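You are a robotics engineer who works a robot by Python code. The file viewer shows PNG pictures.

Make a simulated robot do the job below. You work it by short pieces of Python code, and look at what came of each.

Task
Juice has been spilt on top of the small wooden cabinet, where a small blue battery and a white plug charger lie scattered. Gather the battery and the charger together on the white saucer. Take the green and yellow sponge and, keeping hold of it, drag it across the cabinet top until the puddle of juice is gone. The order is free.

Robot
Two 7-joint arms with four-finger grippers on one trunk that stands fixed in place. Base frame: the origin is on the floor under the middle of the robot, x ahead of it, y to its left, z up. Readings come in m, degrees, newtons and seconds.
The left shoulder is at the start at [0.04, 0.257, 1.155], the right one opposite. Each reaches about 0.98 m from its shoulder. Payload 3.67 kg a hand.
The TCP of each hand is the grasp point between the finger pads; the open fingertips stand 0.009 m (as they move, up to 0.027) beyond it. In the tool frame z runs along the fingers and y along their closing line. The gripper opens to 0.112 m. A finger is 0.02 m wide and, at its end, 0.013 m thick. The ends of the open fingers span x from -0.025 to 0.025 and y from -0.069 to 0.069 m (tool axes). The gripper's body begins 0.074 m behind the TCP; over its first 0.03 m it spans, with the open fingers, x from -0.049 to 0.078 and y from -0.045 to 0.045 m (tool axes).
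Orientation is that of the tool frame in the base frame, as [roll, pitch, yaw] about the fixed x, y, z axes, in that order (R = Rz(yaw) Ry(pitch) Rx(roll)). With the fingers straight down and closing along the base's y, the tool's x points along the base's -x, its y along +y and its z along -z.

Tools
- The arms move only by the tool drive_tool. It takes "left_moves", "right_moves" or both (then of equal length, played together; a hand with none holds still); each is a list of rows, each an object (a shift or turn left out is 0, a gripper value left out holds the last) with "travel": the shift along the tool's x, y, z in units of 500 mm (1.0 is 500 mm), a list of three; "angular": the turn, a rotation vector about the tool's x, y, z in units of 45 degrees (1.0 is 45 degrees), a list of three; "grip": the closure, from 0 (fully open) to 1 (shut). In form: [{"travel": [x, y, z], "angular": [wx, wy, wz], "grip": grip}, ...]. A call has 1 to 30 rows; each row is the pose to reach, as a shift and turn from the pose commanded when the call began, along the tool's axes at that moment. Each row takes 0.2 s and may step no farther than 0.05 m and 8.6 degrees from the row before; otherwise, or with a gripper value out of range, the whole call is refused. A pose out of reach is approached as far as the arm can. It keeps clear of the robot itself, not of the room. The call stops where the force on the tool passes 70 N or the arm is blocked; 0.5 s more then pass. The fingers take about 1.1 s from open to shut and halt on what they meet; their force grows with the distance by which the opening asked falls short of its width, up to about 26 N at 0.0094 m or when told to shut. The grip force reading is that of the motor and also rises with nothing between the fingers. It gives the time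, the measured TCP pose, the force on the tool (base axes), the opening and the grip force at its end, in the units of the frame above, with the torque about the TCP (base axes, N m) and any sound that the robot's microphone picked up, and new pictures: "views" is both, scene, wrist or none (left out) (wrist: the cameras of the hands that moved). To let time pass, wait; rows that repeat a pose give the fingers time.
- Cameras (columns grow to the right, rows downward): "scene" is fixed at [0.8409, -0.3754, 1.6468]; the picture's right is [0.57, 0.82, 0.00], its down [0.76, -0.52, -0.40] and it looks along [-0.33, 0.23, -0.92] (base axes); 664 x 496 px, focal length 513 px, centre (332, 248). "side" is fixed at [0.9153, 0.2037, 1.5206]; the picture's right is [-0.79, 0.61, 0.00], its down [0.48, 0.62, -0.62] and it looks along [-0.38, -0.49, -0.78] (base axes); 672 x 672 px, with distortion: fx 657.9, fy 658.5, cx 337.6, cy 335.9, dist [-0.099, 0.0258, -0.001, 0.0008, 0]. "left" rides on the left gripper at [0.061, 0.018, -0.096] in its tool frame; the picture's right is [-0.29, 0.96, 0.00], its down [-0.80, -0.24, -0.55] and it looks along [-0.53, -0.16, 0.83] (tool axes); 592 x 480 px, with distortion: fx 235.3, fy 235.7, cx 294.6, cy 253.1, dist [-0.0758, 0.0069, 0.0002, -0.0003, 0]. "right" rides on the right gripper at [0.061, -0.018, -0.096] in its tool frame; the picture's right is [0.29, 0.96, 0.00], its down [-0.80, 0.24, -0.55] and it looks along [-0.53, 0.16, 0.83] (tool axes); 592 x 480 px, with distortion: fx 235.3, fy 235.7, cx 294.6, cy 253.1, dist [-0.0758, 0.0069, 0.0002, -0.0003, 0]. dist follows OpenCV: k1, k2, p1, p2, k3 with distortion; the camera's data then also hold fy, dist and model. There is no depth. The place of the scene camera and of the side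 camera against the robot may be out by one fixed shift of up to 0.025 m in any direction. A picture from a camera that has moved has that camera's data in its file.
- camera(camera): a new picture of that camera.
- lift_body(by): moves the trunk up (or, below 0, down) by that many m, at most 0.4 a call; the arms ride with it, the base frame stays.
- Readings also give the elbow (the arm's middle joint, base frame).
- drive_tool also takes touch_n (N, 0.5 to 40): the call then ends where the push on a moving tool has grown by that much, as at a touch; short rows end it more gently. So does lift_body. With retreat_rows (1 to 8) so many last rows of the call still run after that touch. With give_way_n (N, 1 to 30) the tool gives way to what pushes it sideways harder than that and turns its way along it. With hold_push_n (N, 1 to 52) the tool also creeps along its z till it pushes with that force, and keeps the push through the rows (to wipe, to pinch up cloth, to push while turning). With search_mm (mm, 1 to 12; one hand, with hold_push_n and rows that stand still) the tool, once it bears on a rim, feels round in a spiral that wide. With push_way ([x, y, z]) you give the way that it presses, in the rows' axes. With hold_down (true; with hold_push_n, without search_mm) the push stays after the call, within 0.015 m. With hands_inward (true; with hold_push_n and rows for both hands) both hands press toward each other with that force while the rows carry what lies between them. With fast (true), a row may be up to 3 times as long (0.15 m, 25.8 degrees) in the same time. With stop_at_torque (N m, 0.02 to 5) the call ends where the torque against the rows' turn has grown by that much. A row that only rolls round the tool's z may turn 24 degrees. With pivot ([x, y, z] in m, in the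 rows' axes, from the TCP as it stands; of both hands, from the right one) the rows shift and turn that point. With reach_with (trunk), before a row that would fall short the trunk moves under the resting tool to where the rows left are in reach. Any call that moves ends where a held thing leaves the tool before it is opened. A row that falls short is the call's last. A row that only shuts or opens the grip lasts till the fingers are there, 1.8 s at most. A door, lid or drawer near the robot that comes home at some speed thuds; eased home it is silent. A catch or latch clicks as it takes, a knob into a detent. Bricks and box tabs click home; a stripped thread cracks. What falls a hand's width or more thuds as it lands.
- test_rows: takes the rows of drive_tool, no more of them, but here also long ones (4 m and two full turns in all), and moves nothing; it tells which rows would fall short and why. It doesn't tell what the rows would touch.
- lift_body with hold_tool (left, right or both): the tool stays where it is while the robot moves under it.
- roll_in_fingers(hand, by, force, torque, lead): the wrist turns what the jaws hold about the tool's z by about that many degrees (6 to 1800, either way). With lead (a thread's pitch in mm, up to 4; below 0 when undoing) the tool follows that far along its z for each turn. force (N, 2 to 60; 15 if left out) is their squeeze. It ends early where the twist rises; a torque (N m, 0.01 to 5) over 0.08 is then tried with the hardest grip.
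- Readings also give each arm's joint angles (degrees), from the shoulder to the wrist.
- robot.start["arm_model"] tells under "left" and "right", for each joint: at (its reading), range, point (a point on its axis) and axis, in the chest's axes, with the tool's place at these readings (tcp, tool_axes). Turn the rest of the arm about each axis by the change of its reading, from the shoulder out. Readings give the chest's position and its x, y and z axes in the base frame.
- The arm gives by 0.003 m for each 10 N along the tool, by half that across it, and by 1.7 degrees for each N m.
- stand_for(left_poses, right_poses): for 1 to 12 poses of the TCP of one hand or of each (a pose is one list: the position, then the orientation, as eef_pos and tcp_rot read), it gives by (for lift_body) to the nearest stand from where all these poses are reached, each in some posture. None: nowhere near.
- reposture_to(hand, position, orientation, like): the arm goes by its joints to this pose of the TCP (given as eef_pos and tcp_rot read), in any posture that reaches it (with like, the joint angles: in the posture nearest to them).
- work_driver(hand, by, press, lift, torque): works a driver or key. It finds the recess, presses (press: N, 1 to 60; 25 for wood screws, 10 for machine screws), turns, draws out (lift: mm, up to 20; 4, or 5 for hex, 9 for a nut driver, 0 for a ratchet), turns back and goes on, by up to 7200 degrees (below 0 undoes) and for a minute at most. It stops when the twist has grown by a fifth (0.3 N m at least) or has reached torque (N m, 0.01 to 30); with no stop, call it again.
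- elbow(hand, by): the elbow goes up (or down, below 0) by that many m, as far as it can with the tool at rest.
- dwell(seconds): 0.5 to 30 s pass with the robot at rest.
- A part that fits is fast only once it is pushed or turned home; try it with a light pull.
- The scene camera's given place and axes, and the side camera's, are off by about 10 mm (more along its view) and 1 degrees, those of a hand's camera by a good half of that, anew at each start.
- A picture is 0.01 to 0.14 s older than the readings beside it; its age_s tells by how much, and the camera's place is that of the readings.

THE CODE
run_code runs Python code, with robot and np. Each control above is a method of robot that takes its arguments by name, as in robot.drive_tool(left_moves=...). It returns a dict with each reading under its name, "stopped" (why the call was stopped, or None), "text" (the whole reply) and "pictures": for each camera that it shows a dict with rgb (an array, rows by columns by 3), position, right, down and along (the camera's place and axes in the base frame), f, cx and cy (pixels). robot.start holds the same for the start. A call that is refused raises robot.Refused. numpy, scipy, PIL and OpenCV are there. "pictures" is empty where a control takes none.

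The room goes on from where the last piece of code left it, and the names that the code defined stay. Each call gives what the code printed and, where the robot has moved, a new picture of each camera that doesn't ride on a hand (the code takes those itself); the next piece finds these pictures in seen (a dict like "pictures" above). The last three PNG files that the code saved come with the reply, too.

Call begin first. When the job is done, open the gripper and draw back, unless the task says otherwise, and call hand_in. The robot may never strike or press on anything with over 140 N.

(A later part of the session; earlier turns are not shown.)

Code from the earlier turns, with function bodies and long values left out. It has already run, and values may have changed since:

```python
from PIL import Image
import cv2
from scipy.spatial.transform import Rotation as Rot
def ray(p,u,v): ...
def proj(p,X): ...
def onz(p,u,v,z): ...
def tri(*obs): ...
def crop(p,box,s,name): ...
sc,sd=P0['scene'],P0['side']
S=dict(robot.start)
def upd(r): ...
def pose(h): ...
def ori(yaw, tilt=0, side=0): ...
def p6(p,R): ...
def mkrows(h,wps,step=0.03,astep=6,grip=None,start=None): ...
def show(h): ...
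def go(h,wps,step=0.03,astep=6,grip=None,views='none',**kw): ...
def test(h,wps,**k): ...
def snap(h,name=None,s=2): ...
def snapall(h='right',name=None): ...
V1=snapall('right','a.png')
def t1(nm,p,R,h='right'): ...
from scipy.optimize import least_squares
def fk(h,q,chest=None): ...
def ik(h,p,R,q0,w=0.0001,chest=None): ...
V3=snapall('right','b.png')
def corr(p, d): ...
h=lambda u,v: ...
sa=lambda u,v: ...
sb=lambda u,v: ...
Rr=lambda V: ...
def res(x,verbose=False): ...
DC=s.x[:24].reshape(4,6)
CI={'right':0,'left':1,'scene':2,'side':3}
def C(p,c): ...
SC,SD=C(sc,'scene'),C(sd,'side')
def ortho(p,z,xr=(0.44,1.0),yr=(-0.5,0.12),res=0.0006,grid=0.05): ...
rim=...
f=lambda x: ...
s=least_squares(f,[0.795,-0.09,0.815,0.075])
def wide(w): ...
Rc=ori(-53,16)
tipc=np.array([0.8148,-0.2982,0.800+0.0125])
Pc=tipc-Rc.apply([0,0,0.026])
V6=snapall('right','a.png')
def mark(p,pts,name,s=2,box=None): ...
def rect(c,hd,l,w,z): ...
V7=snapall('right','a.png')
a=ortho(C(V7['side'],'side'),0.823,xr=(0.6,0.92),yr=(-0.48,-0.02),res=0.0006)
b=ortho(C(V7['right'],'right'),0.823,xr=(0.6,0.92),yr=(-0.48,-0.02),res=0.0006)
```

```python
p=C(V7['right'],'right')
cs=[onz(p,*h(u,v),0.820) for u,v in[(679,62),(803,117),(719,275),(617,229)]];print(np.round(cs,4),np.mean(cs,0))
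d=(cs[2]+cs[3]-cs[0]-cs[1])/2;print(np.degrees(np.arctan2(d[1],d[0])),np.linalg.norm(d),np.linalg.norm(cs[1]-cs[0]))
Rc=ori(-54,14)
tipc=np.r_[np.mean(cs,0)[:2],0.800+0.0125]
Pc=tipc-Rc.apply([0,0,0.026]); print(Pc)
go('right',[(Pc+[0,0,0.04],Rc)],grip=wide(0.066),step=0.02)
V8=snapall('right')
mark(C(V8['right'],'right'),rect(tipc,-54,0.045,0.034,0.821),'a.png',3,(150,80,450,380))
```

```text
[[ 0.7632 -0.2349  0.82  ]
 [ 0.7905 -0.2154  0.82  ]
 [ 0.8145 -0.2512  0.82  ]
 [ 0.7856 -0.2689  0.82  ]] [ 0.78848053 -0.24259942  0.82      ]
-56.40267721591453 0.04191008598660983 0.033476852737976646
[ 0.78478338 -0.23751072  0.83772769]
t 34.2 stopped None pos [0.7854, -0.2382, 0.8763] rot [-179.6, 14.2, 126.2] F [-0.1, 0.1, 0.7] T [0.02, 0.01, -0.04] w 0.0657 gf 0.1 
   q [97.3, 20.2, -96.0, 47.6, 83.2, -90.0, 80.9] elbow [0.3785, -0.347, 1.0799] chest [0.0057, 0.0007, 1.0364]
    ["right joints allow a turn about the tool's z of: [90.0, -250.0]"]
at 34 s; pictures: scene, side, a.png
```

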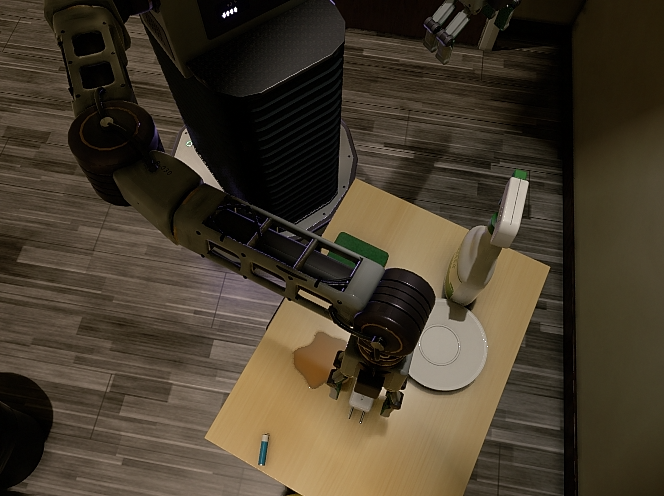

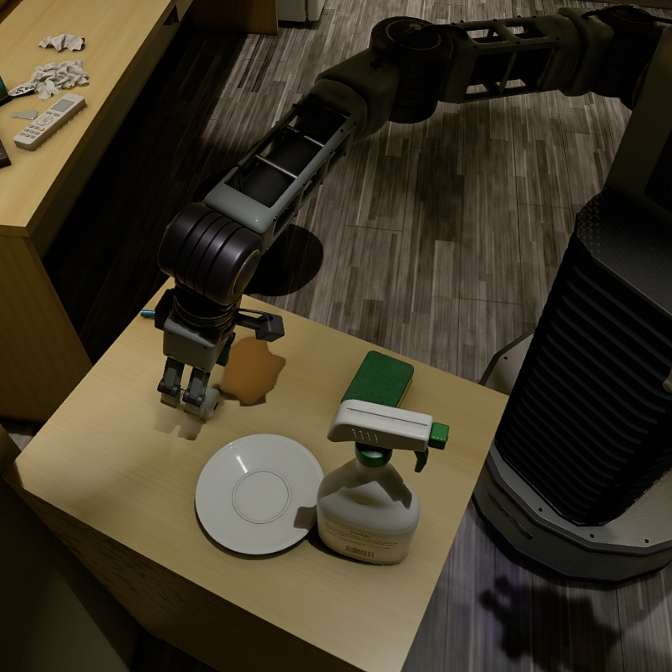

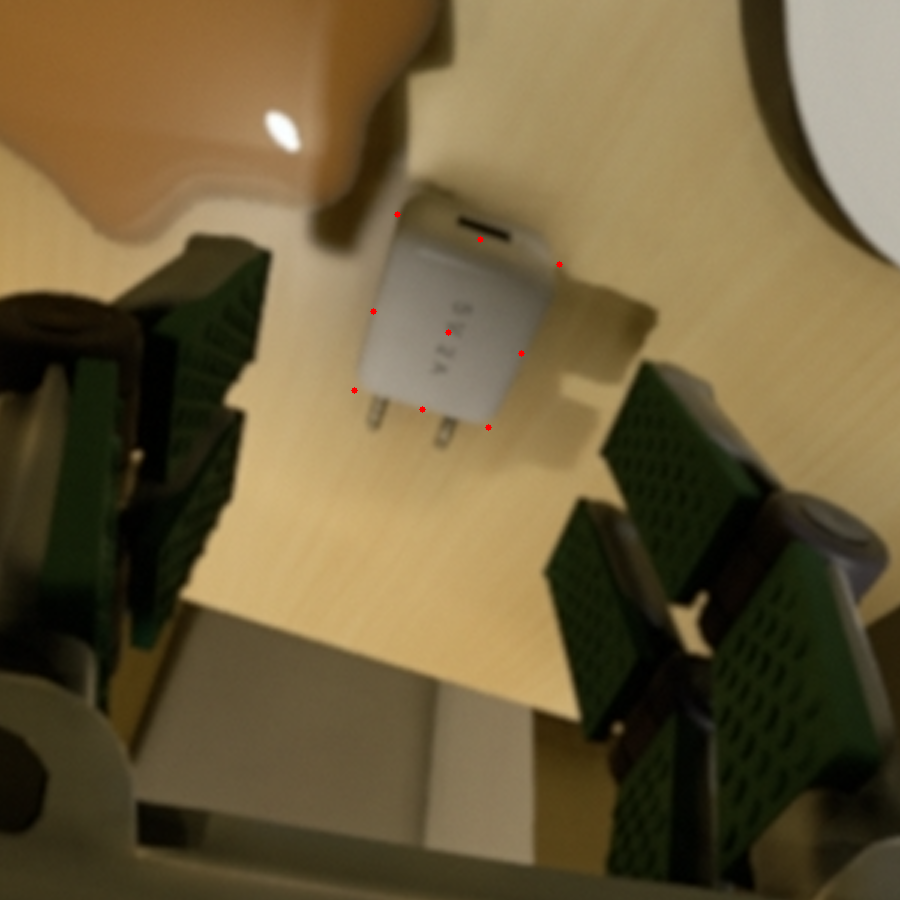

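```python
def grip(hh,g,n=1,**k):
    r=upd(robot.drive_tool(**{hh+'_moves':[{'grip':float(g)}]*n},views='none',**k));show(hh);return r
Rc=ori(-55,14)
go('right',[(Pc,Rc)],grip=wide(0.06),step=0.004,touch_n=4)
V9=snapall('right')
mark(C(V9['right'],'right'),rect(tipc,-55,0.045,0.034,0.821),'a.png',3,(150,80,450,380))
```

```text
t 36.9 stopped None pos [0.7851, -0.2361, 0.838] rot [179.7, 13.8, 124.9] F [0.0, 0.8, 0.5] T [-0.03, 0.0, 0.03] w 0.0603 gf 0.1 
   q [94.1, 20.8, -95.7, 48.7, 81.9, -87.2, 83.2] elbow [0.3798, -0.3512, 1.0569] chest [0.0057, 0.0007, 1.0364]
    ["right joints allow a turn about the tool's z of: [90.0, -250.0]"]
at 37 s; pictures: scene, side, a.png
```

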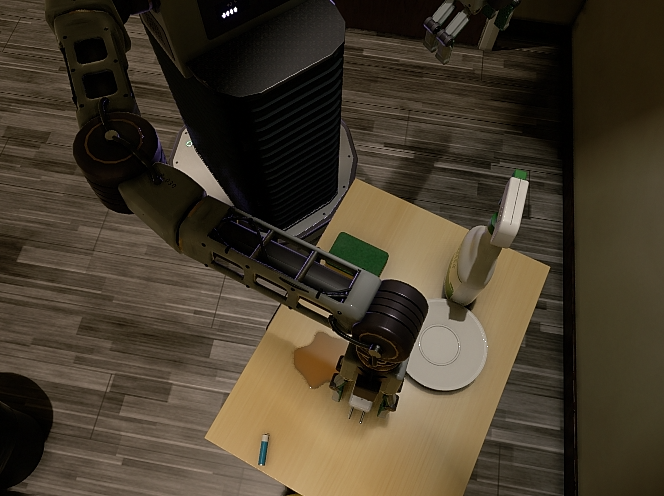

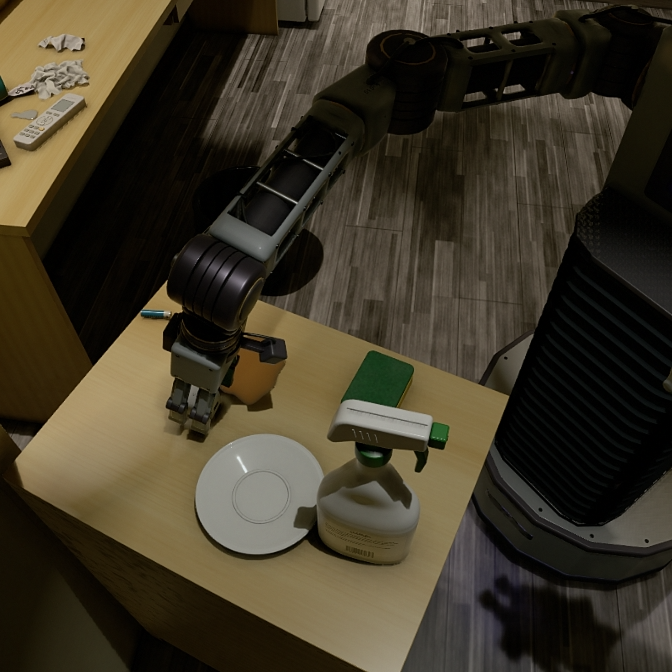

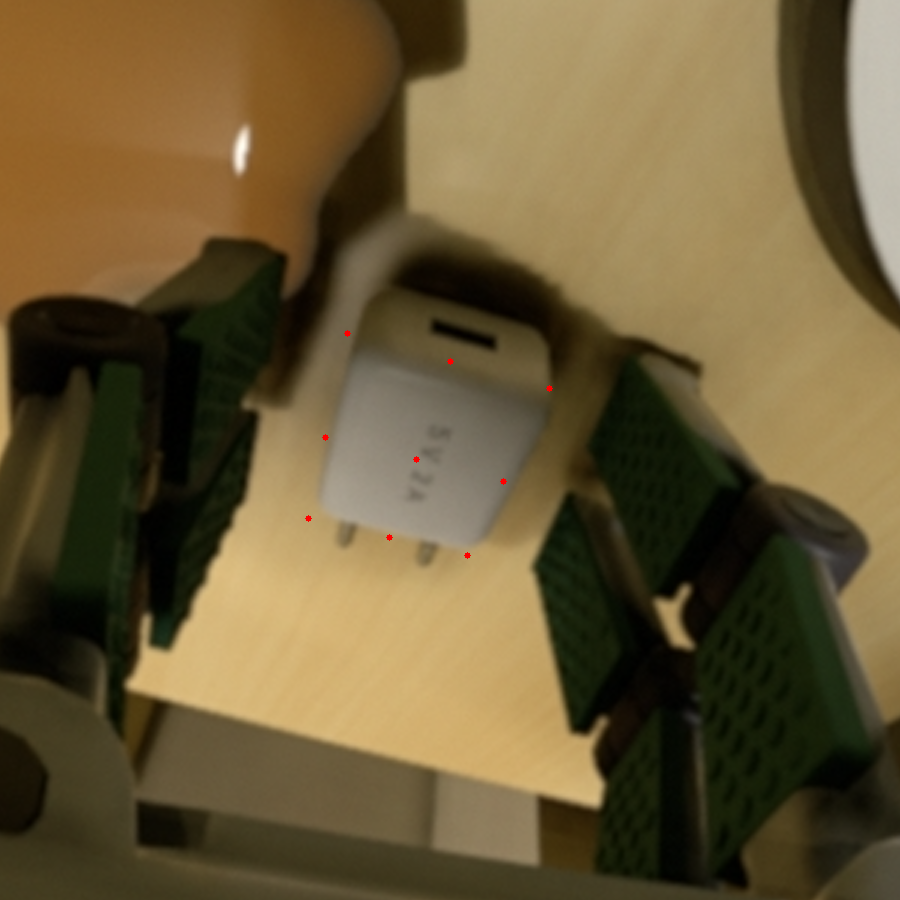

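```python
grip('right',wide(0.04));grip('right',wide(0.025),2)
Gc=pose('right')
go('right',[(Gc[0]+[0,0,0.07],Gc[1])],step=0.015)
V10=snapall('right','a.png')
```

```text
t 37.5 stopped None pos [0.7853, -0.2369, 0.8393] rot [179.8, 13.8, 124.9] F [-0.6, -0.3, 0.0] T [0.02, 0.0, 0.03] w 0.0403 gf 0.0 
   q [94.2, 20.8, -95.6, 48.7, 81.9, -87.3, 83.1] elbow [0.3798, -0.3512, 1.0569] chest [0.0057, 0.0006, 1.0364]
t 38.3 stopped None pos [0.7854, -0.2366, 0.8389] rot [179.9, 13.8, 124.8] F [-0.5, -0.7, 0.9] T [-0.03, 0.03, -0.02] w 0.036 gf 25.7 
   q [94.1, 20.6, -95.6, 48.4, 81.9, -87.3, 83.0] elbow [0.3799, -0.3512, 1.0568] chest [0.0056, 0.0007, 1.0364]
t 39.8 stopped None pos [0.7836, -0.2375, 0.9102] rot [179.8, 13.7, 124.9] F [-0.2, -0.4, -1.3] T [0.01, 0.06, -0.03] w 0.036 gf 25.8 
   q [98.8, 19.8, -94.0, 46.7, 83.0, -92.5, 81.0] elbow [0.38, -0.3465, 1.091] chest [0.0053, 0.0007, 1.0408]
    ["right joints allow a turn about the tool's z of: [90.0, -250.0]"]
at 40 s; pictures: scene, side, a.png
```

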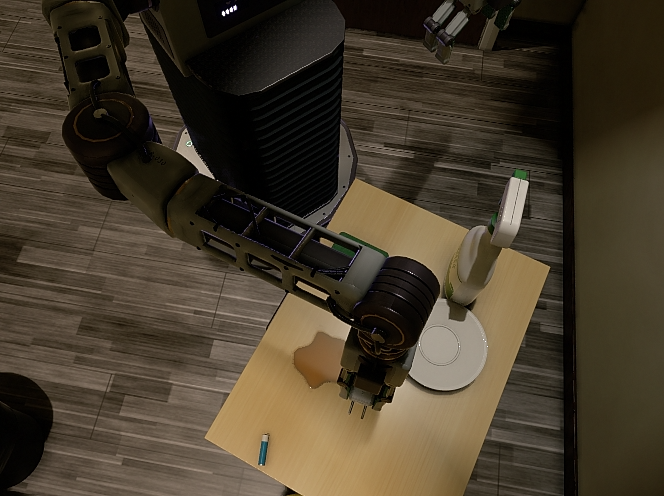

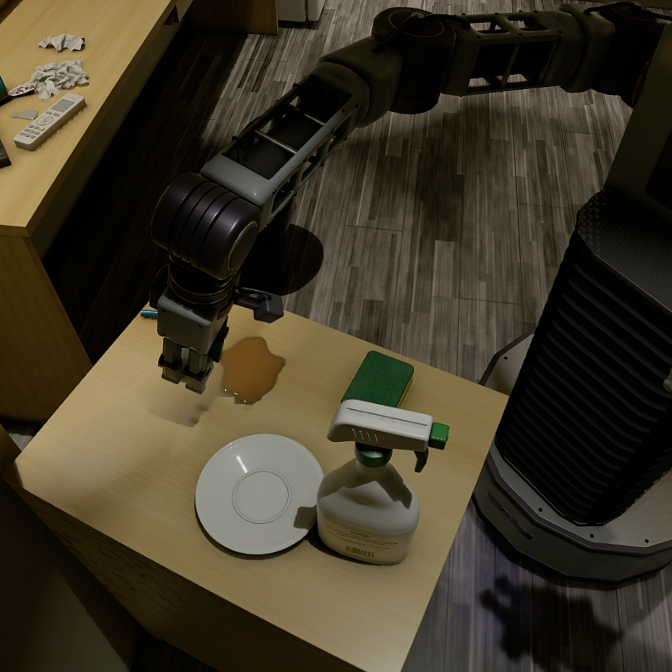

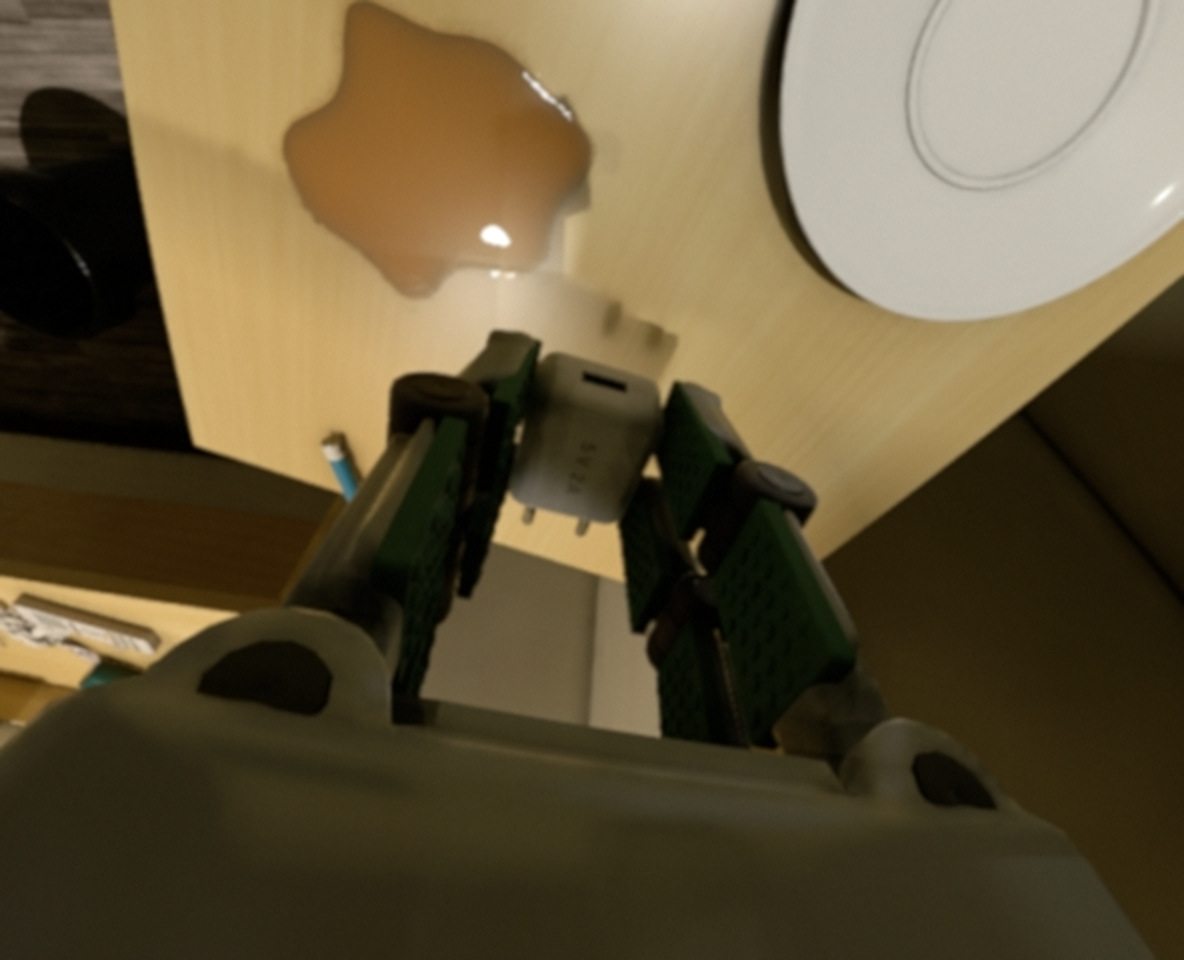

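```python
SAU=np.array([0.7943,-0.0930])
def hv(a): return np.array([np.cos(np.radians(a)),np.sin(np.radians(a))])
offc=Gc[1].inv().apply(np.array([0.7893,-0.2420,0.800])-Gc[0])  # charger's bottom centre in the tool frame
Rp=ori(38,14)
cpos=np.r_[SAU+0.007*hv(128)+0.002*hv(38),0.805]
Pp=cpos-Rp.apply(offc);print(Pp)
test('right',[([0.76,-0.20,0.90],Rp),(Pp+[0,0,0.04],Rp),(Pp,Rp)])
go('right',[([0.765,-0.19,0.90],Rp),(Pp+[0,-0.03,0.04],Rp)],step=0.02)
V11=snapall('right','a.png');snap('left','b.png');
```

```text
[ 0.78624322 -0.09047741  0.84387666]
every row is in reach
t 44.2 stopped None pos [0.7865, -0.1176, 0.8825] rot [-180.0, 13.7, -142.0] F [-0.5, -0.9, -0.9] T [-0.03, 0.02, 0.03] w 0.036 gf 25.9 
   q [94.7, 17.9, -88.1, 49.5, 92.6, -81.5, -6.2] elbow [0.3812, -0.3338, 1.0644] chest [0.0057, 0.0008, 1.0337]
    ["right joints allow a turn about the tool's z of: [180.0, -160.0]"]
at 44 s; pictures: scene, side, a.png, b.png
```

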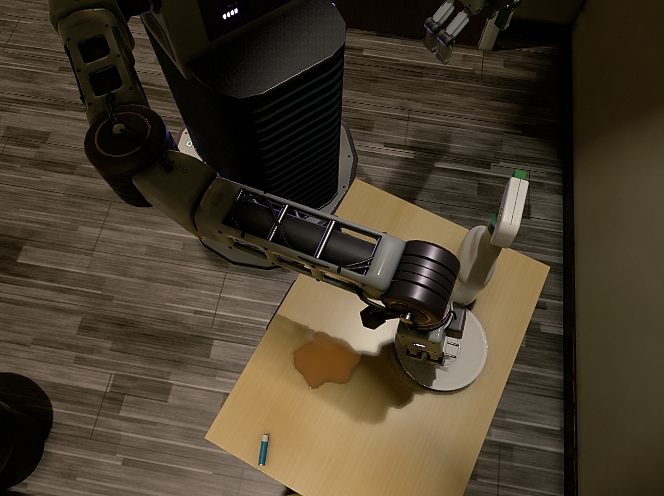

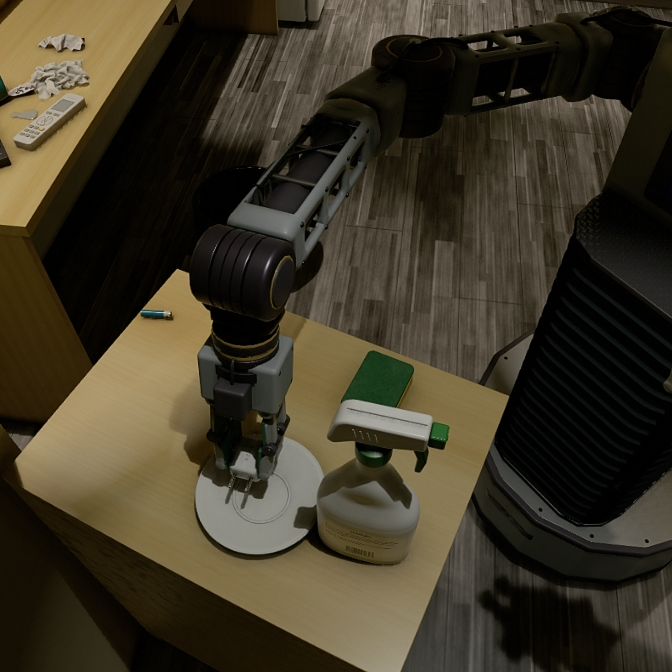

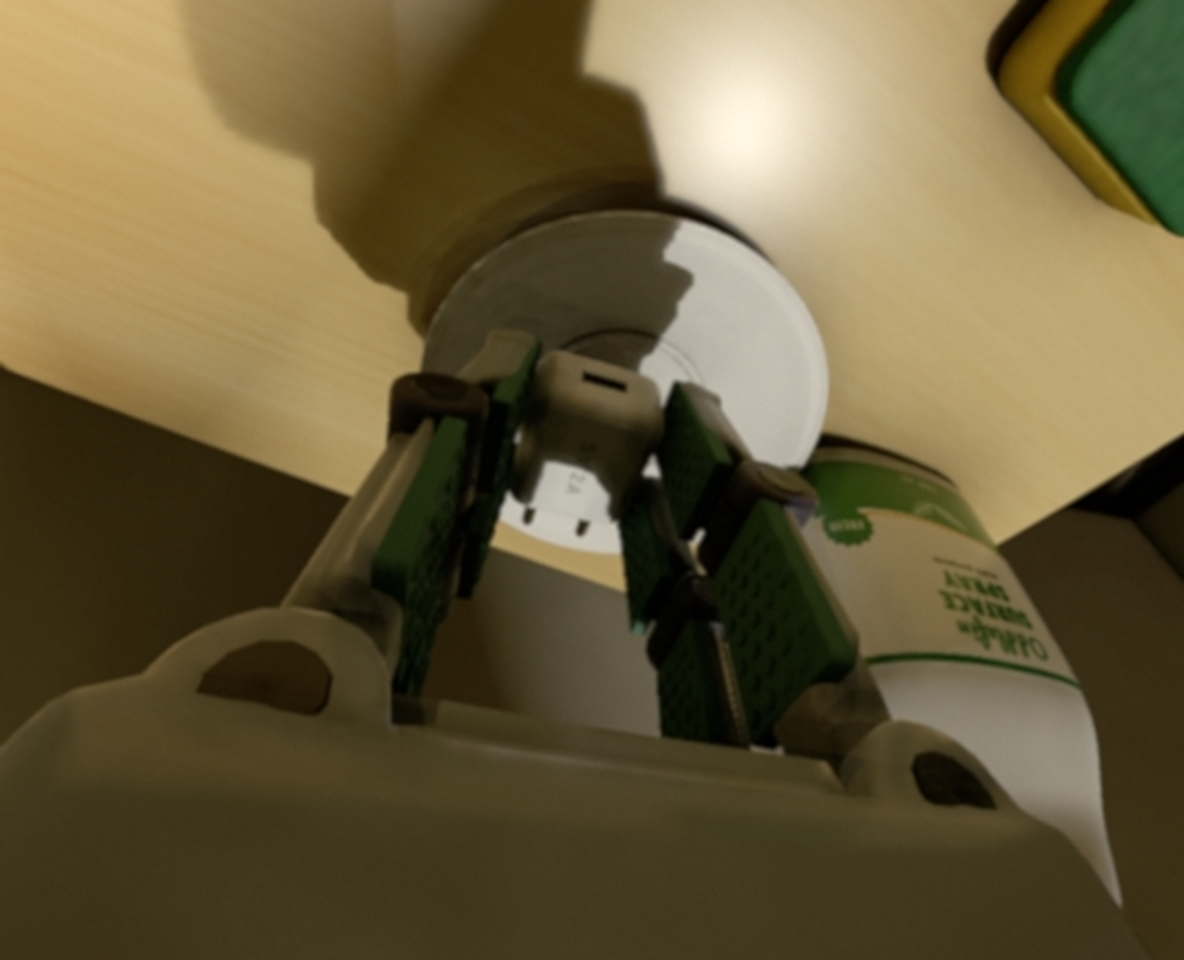

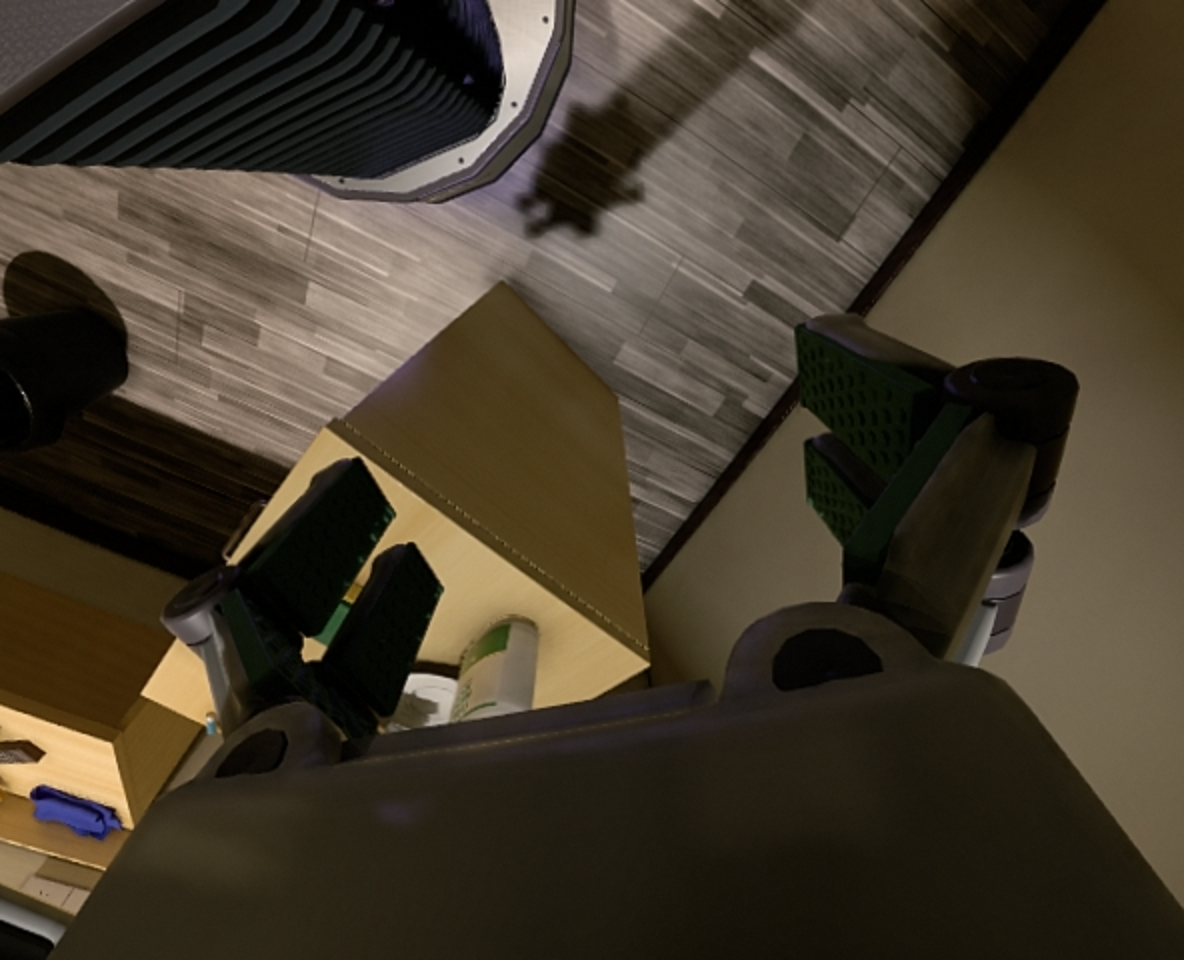

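```python
go('right',[(Pp+[0,0,0.02],Rp)],step=0.01)
go('right',[(Pp+[0,0,-0.006],Rp)],step=0.0012,touch_n=2.0)
V12=snapall('right','a.png');crop(V12['side'],(170,380,400,590),4,'b.png')
```

```text
t 45.4 stopped None pos [0.7865, -0.092, 0.8638] rot [-179.6, 14.3, -141.9] F [0.1, -0.3, -0.3] T [-0.03, 0.03, 0.04] w 0.036 gf 25.9 
   q [93.2, 15.4, -88.2, 48.9, 91.2, -79.5, -4.4] elbow [0.3906, -0.317, 1.0558] chest [0.0056, 0.0007, 1.0337]
    ["right joints allow a turn about the tool's z of: [170.0, -160.0]"]
t 49.5 stopped stopped in row 18 (right hand): the force on the tool changed by as much as was asked; the commanded pose now lies on the row's line, as far along as the tool got pos [0.7864, -0.0911, 0.8444] rot [179.9, 14.1, -142.1] F [-0.1, 0.9, -0.4] T [0.0, 0.0, 0.01] w 0.036 gf 25.9 
   q [91.5, 15.2, -87.9, 48.5, 90.6, -78.5, -4.7] elbow [0.3887, -0.3144, 1.0453] chest [0.0056, 0.0006, 1.0336]
    ["right joints allow a turn about the tool's z of: [170.0, -160.0]", "stopped in row 18 (right hand): the force on the tool changed by as much as was asked; the commanded pose now lies on the row's line, as far along as the tool got"]
at 50 s; pictures: scene, side, a.png, b.png
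```

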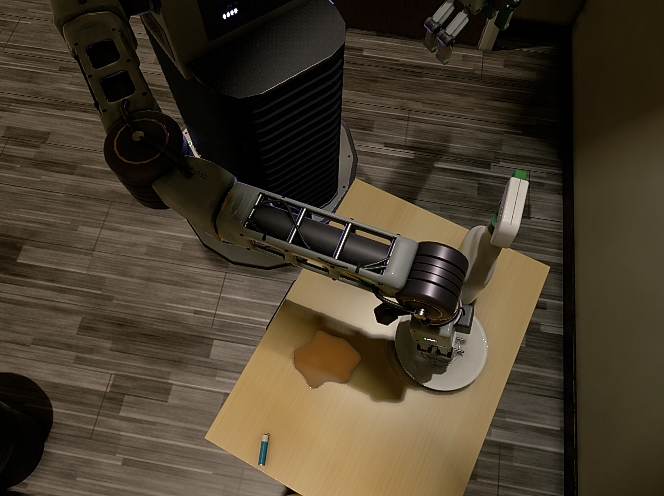

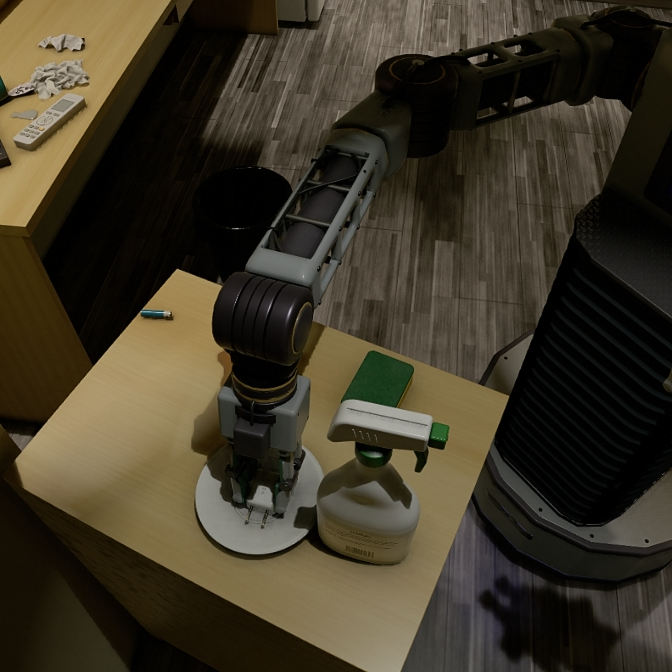

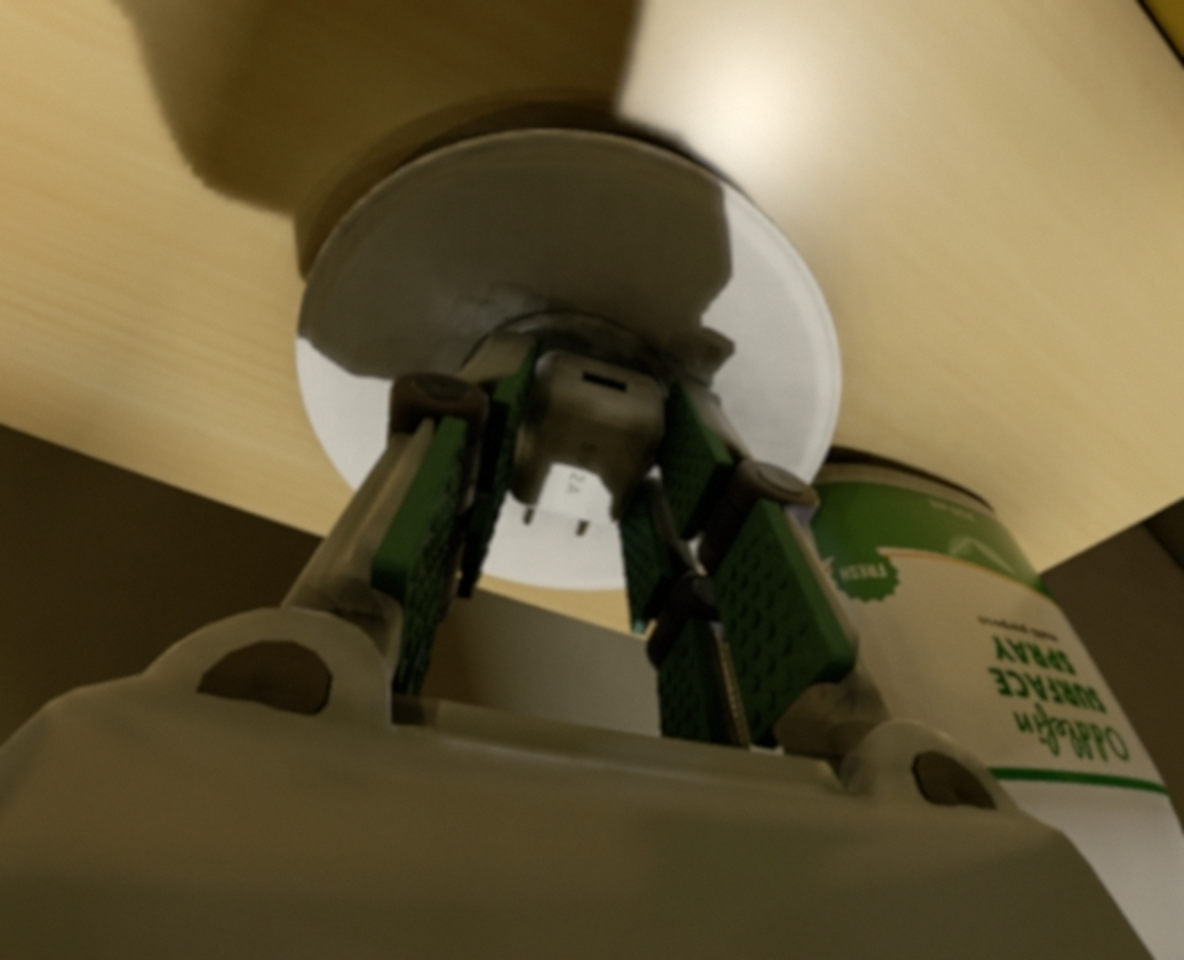

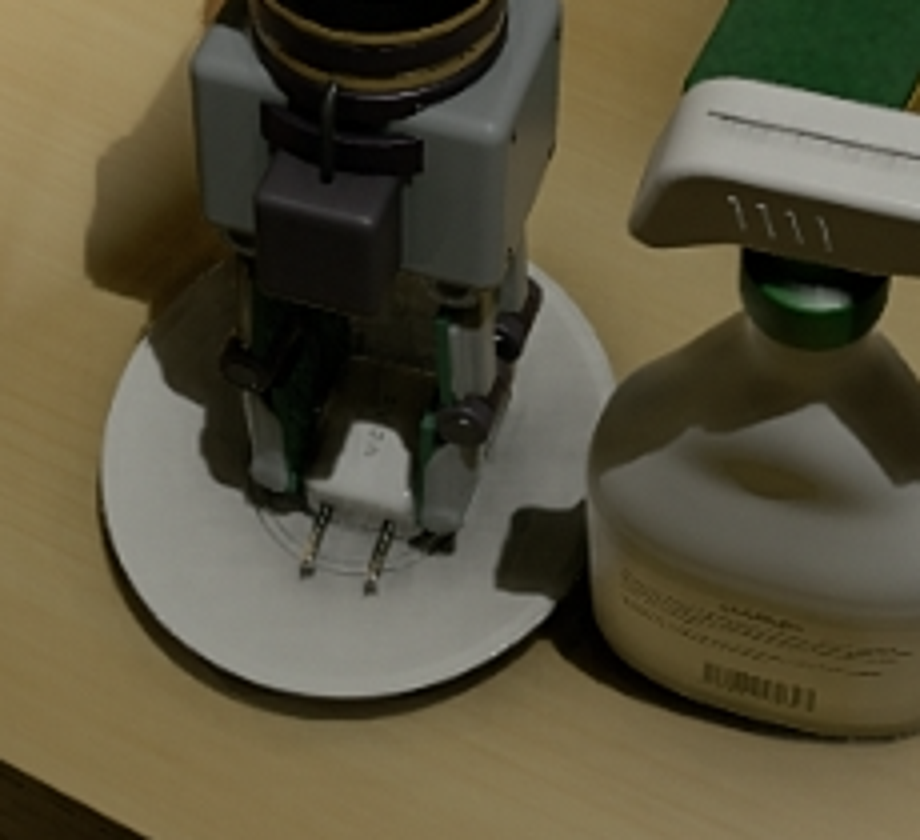

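```python
grip('right',wide(0.042),3)
p,R=pose('right')
go('right',[(p+[0,0,0.004],R)],step=0.002,grip=wide(0.045))
go('right',[(p+[-0.002,-0.002,0.05],R)],step=0.012)
V13=snapall('right','a.png')
Rb=ori(-40,7)
tipb=np.array([0.7645,-0.4123,0.800+0.0043])
Pb=tipb-Rb.apply([0,0,0.0266]);print(Pb)
go('right',[([0.76,-0.2,0.92],ori(10,12)),(Pb+[0,0,0.06],Rb)],grip=wide(0.045))
V14=snapall('right')
mark(C(V14['right'],'right'),rect(tipb,-40,0.044,0.0105,0.806),'b.png',3,(150,80,450,380))
```

```text
t 50.5 stopped None pos [0.7854, -0.0914, 0.844] rot [179.9, 14.0, -142.1] F [0.5, 0.0, -0.4] T [0.04, -0.01, 0.01] w 0.0423 gf 0.0 
   q [91.4, 15.3, -87.9, 48.6, 90.5, -78.5, -4.7] elbow [0.386, -0.3172, 1.047] chest [0.0055, 0.0006, 1.0337]
t 51.5 stopped None pos [0.788, -0.092, 0.8492] rot [179.8, 14.0, -142.1] F [-0.1, 0.0, -0.3] T [-0.04, -0.02, 0.02] w 0.0455 gf 0.0 
   q [91.8, 15.1, -87.7, 48.3, 90.6, -79.0, -4.8] elbow [0.3877, -0.3175, 1.0467] chest [0.0055, 0.0006, 1.0337]
    ["right joints allow a turn about the tool's z of: [170.0, -160.0]"]
t 52.7 stopped None pos [0.7804, -0.093, 0.8943] rot [179.8, 14.0, -142.1] F [-1.3, 0.3, -0.3] T [0.02, 0.01, -0.02] w 0.0455 gf 0.1 
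   q [94.5, 15.7, -85.7, 49.4, 90.7, -82.9, -4.1] elbow [0.3855, -0.3219, 1.0666] chest [0.0053, 0.0006, 1.0337]
    ["right joints allow a turn about the tool's z of: [170.0, -160.0]"]
[ 0.76201669 -0.41021626  0.83070173]
t 56.1 stopped None pos [0.7638, -0.4115, 0.8916] rot [179.7, 7.3, 139.9] F [-0.2, 0.8, 1.1] T [-0.02, -0.01, -0.05] w 0.0455 gf 0.0 
   q [95.4, 36.5, -88.1, 47.7, 84.2, -91.7, 50.8] elbow [0.3408, -0.4414, 1.0693] chest [0.006, 0.0002, 1.0378]
    ["right joints allow a turn about the tool's z of: [120.0, -220.0]"]
at 56 s; pictures: scene, side, a.png, b.png
```

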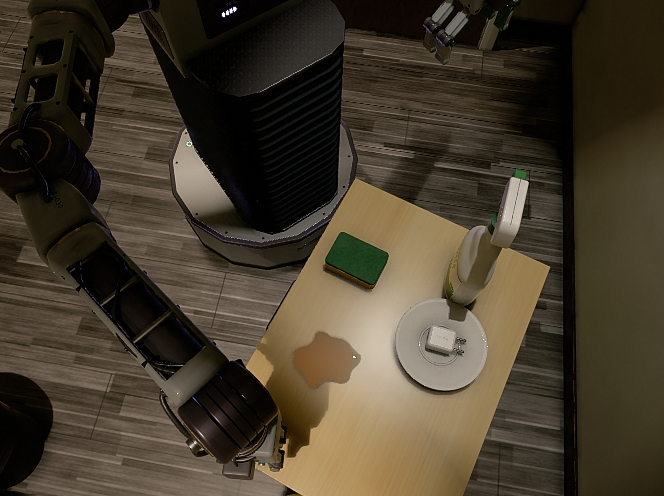

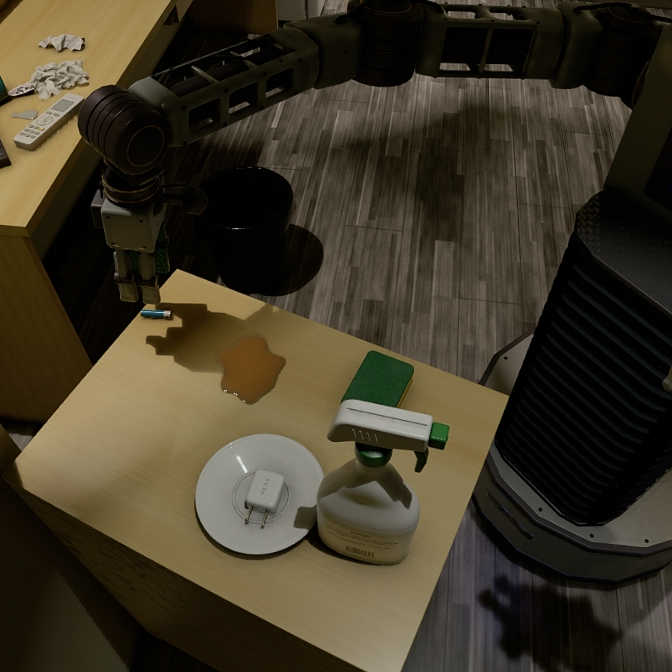

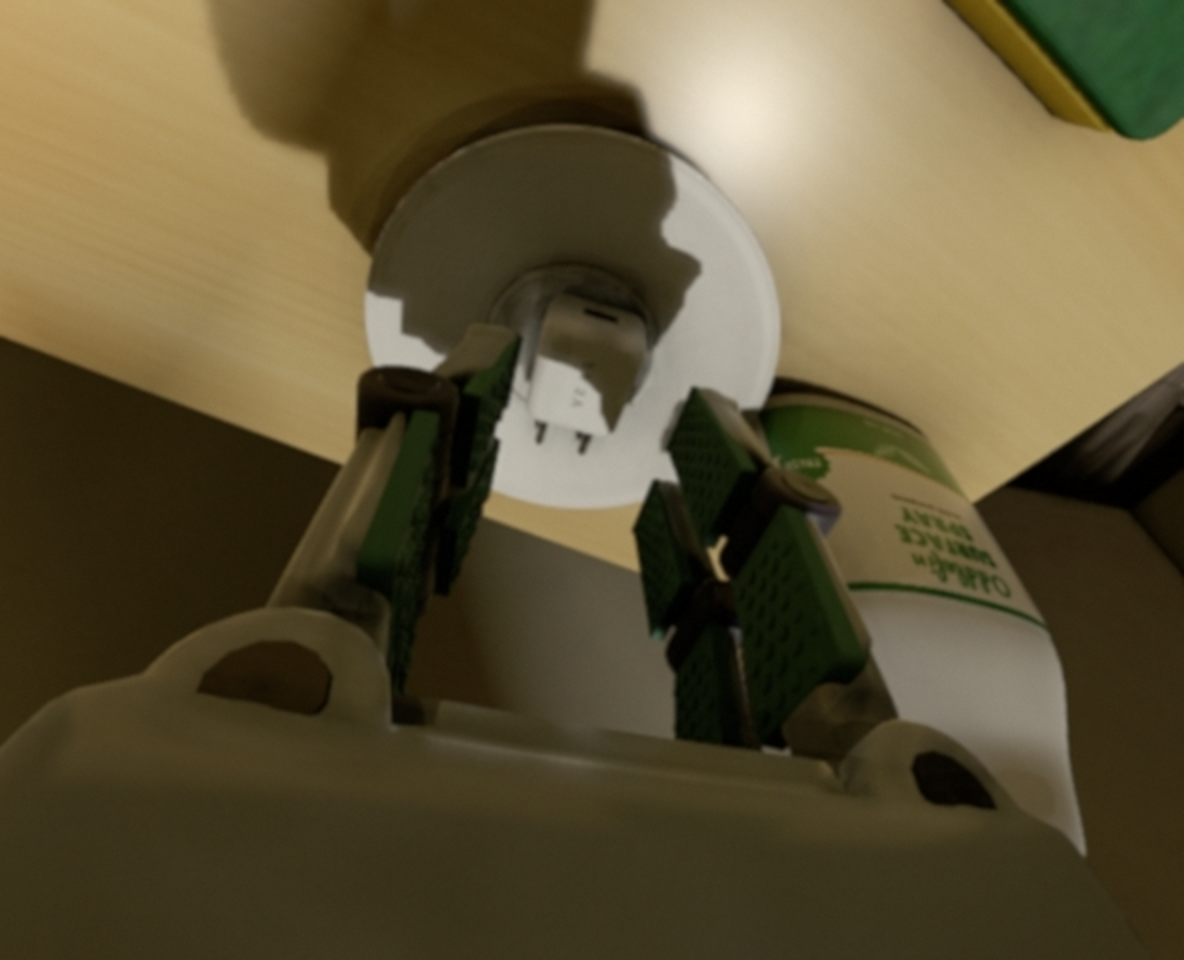

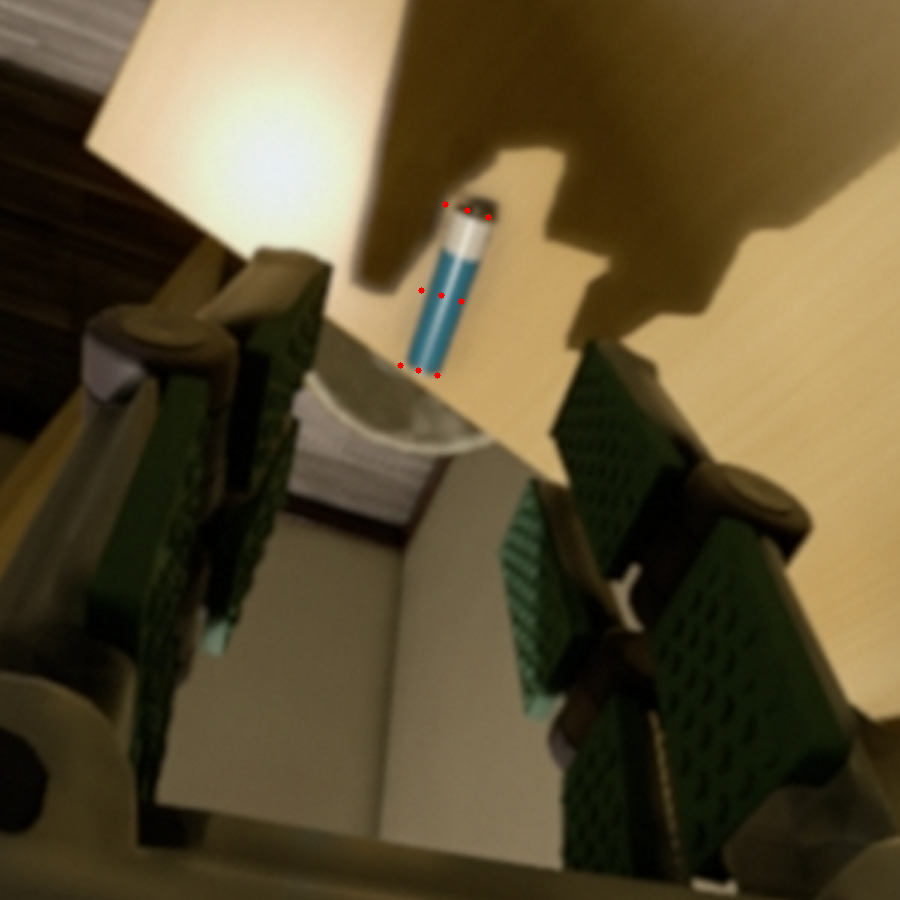

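```python
Rb=ori(-40,5)
tipb=np.array([0.7650,-0.4115,0.800+0.0034])
Pb=tipb-Rb.apply([0,0,0.0266]);print(Pb)
go('right',[(Pb+[0,0,0.018],Rb)],grip=wide(0.04),step=0.01)
upd(robot.dwell(seconds=0.5));show('right')
V15=snapall('right')
mark(C(V15['right'],'right'),rect(tipb,-40,0.044,0.0105,0.805),'b.png',4,(190,130,410,350))
```

```text
[ 0.76322405 -0.4100098   0.82989878]
t 57.6 stopped None pos [0.762, -0.4104, 0.8471] rot [-179.8, 5.0, 140.0] F [0.9, -0.8, -0.4] T [0.01, 0.0, -0.02] w 0.0403 gf 0.0 
   q [91.6, 35.7, -87.3, 45.9, 84.3, -90.1, 50.0] elbow [0.3457, -0.4348, 1.0463] chest [0.0061, 0.0, 1.0378]
    ["right joints allow a turn about the tool's z of: [120.0, -220.0]"]
t 58.1 stopped None pos [0.7619, -0.41, 0.8471] rot [-179.7, 4.9, 140.0] F [0.4, 0.2, 0.5] T [-0.02, -0.02, -0.01] w 0.0403 gf 0.1 
   q [91.6, 35.6, -87.3, 45.7, 84.3, -90.2, 50.0] elbow [0.3457, -0.4348, 1.0463] chest [0.0061, 0.0001, 1.0378]
at 58 s; pictures: scene, side, b.png
```

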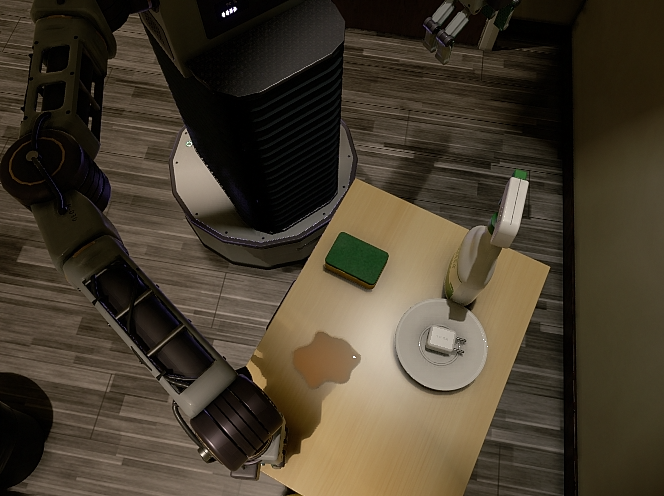

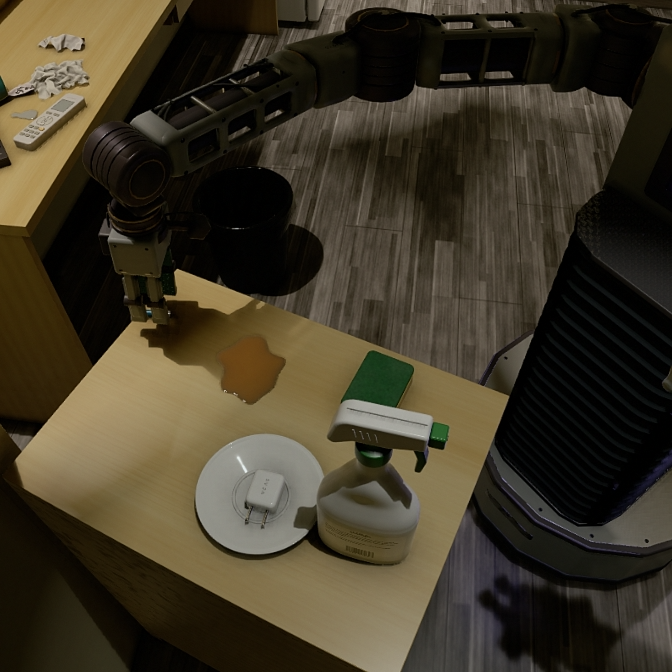

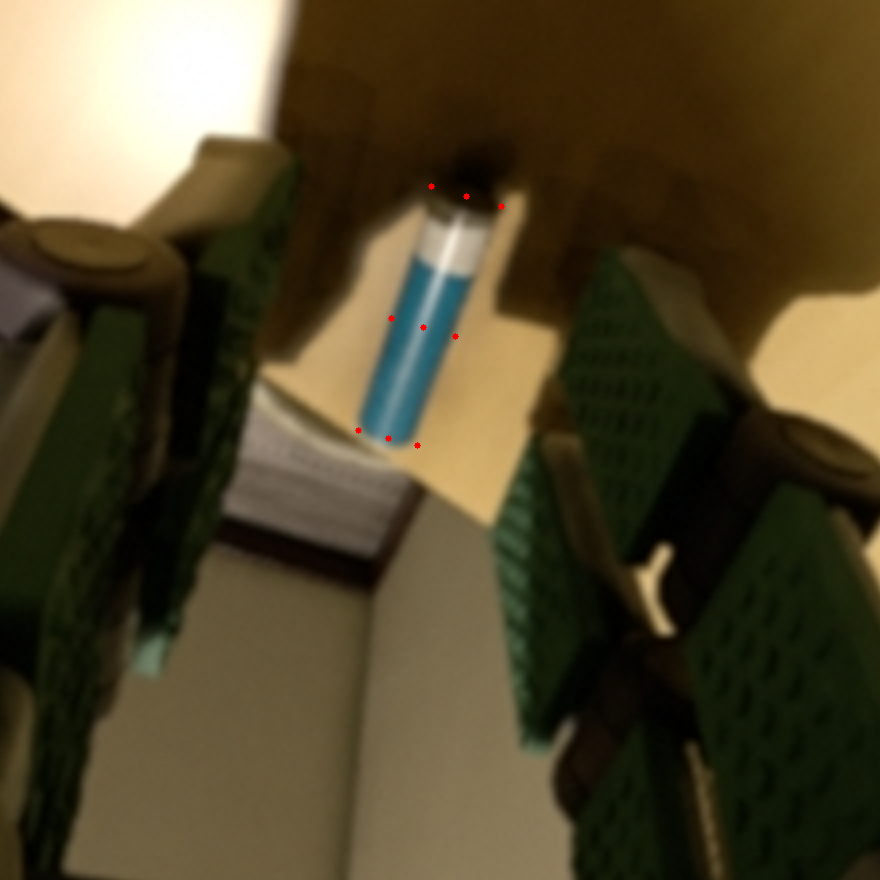

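```python
Pb2=Pb+np.r_[0.002*hv(-40),0]
go('right',[(Pb2,Rb)],grip=wide(0.028),step=0.002,touch_n=2.5)
upd(robot.dwell(seconds=0.5));show('right')
V16=snapall('right')
mark(C(V16['right'],'right'),rect(tipb,-40,0.044,0.0105,0.805),'b.png',4,(190,130,410,350))
```

```text
t 60.2 stopped None pos [0.765, -0.4101, 0.8299] rot [179.9, 4.7, 140.0] F [-0.1, -0.1, 2.5] T [-0.01, 0.09, 0.01] w 0.0284 gf 0.0 
   q [90.0, 35.1, -86.9, 44.5, 84.2, -88.7, 49.3] elbow [0.3453, -0.434, 1.0439] chest [0.006, 0.0001, 1.0378]
    ["right joints allow a turn about the tool's z of: [120.0, -220.0]"]
t 60.7 stopped None pos [0.765, -0.4101, 0.8299] rot [179.9, 4.6, 140.0] F [-0.4, -0.5, 1.5] T [0.01, 0.06, 0.02] w 0.0284 gf 0.0 
   q [90.0, 35.0, -86.9, 44.3, 84.2, -88.7, 49.2] elbow [0.3453, -0.434, 1.0439] chest [0.0059, 0.0002, 1.0378]
at 61 s; pictures: scene, side, b.png
```

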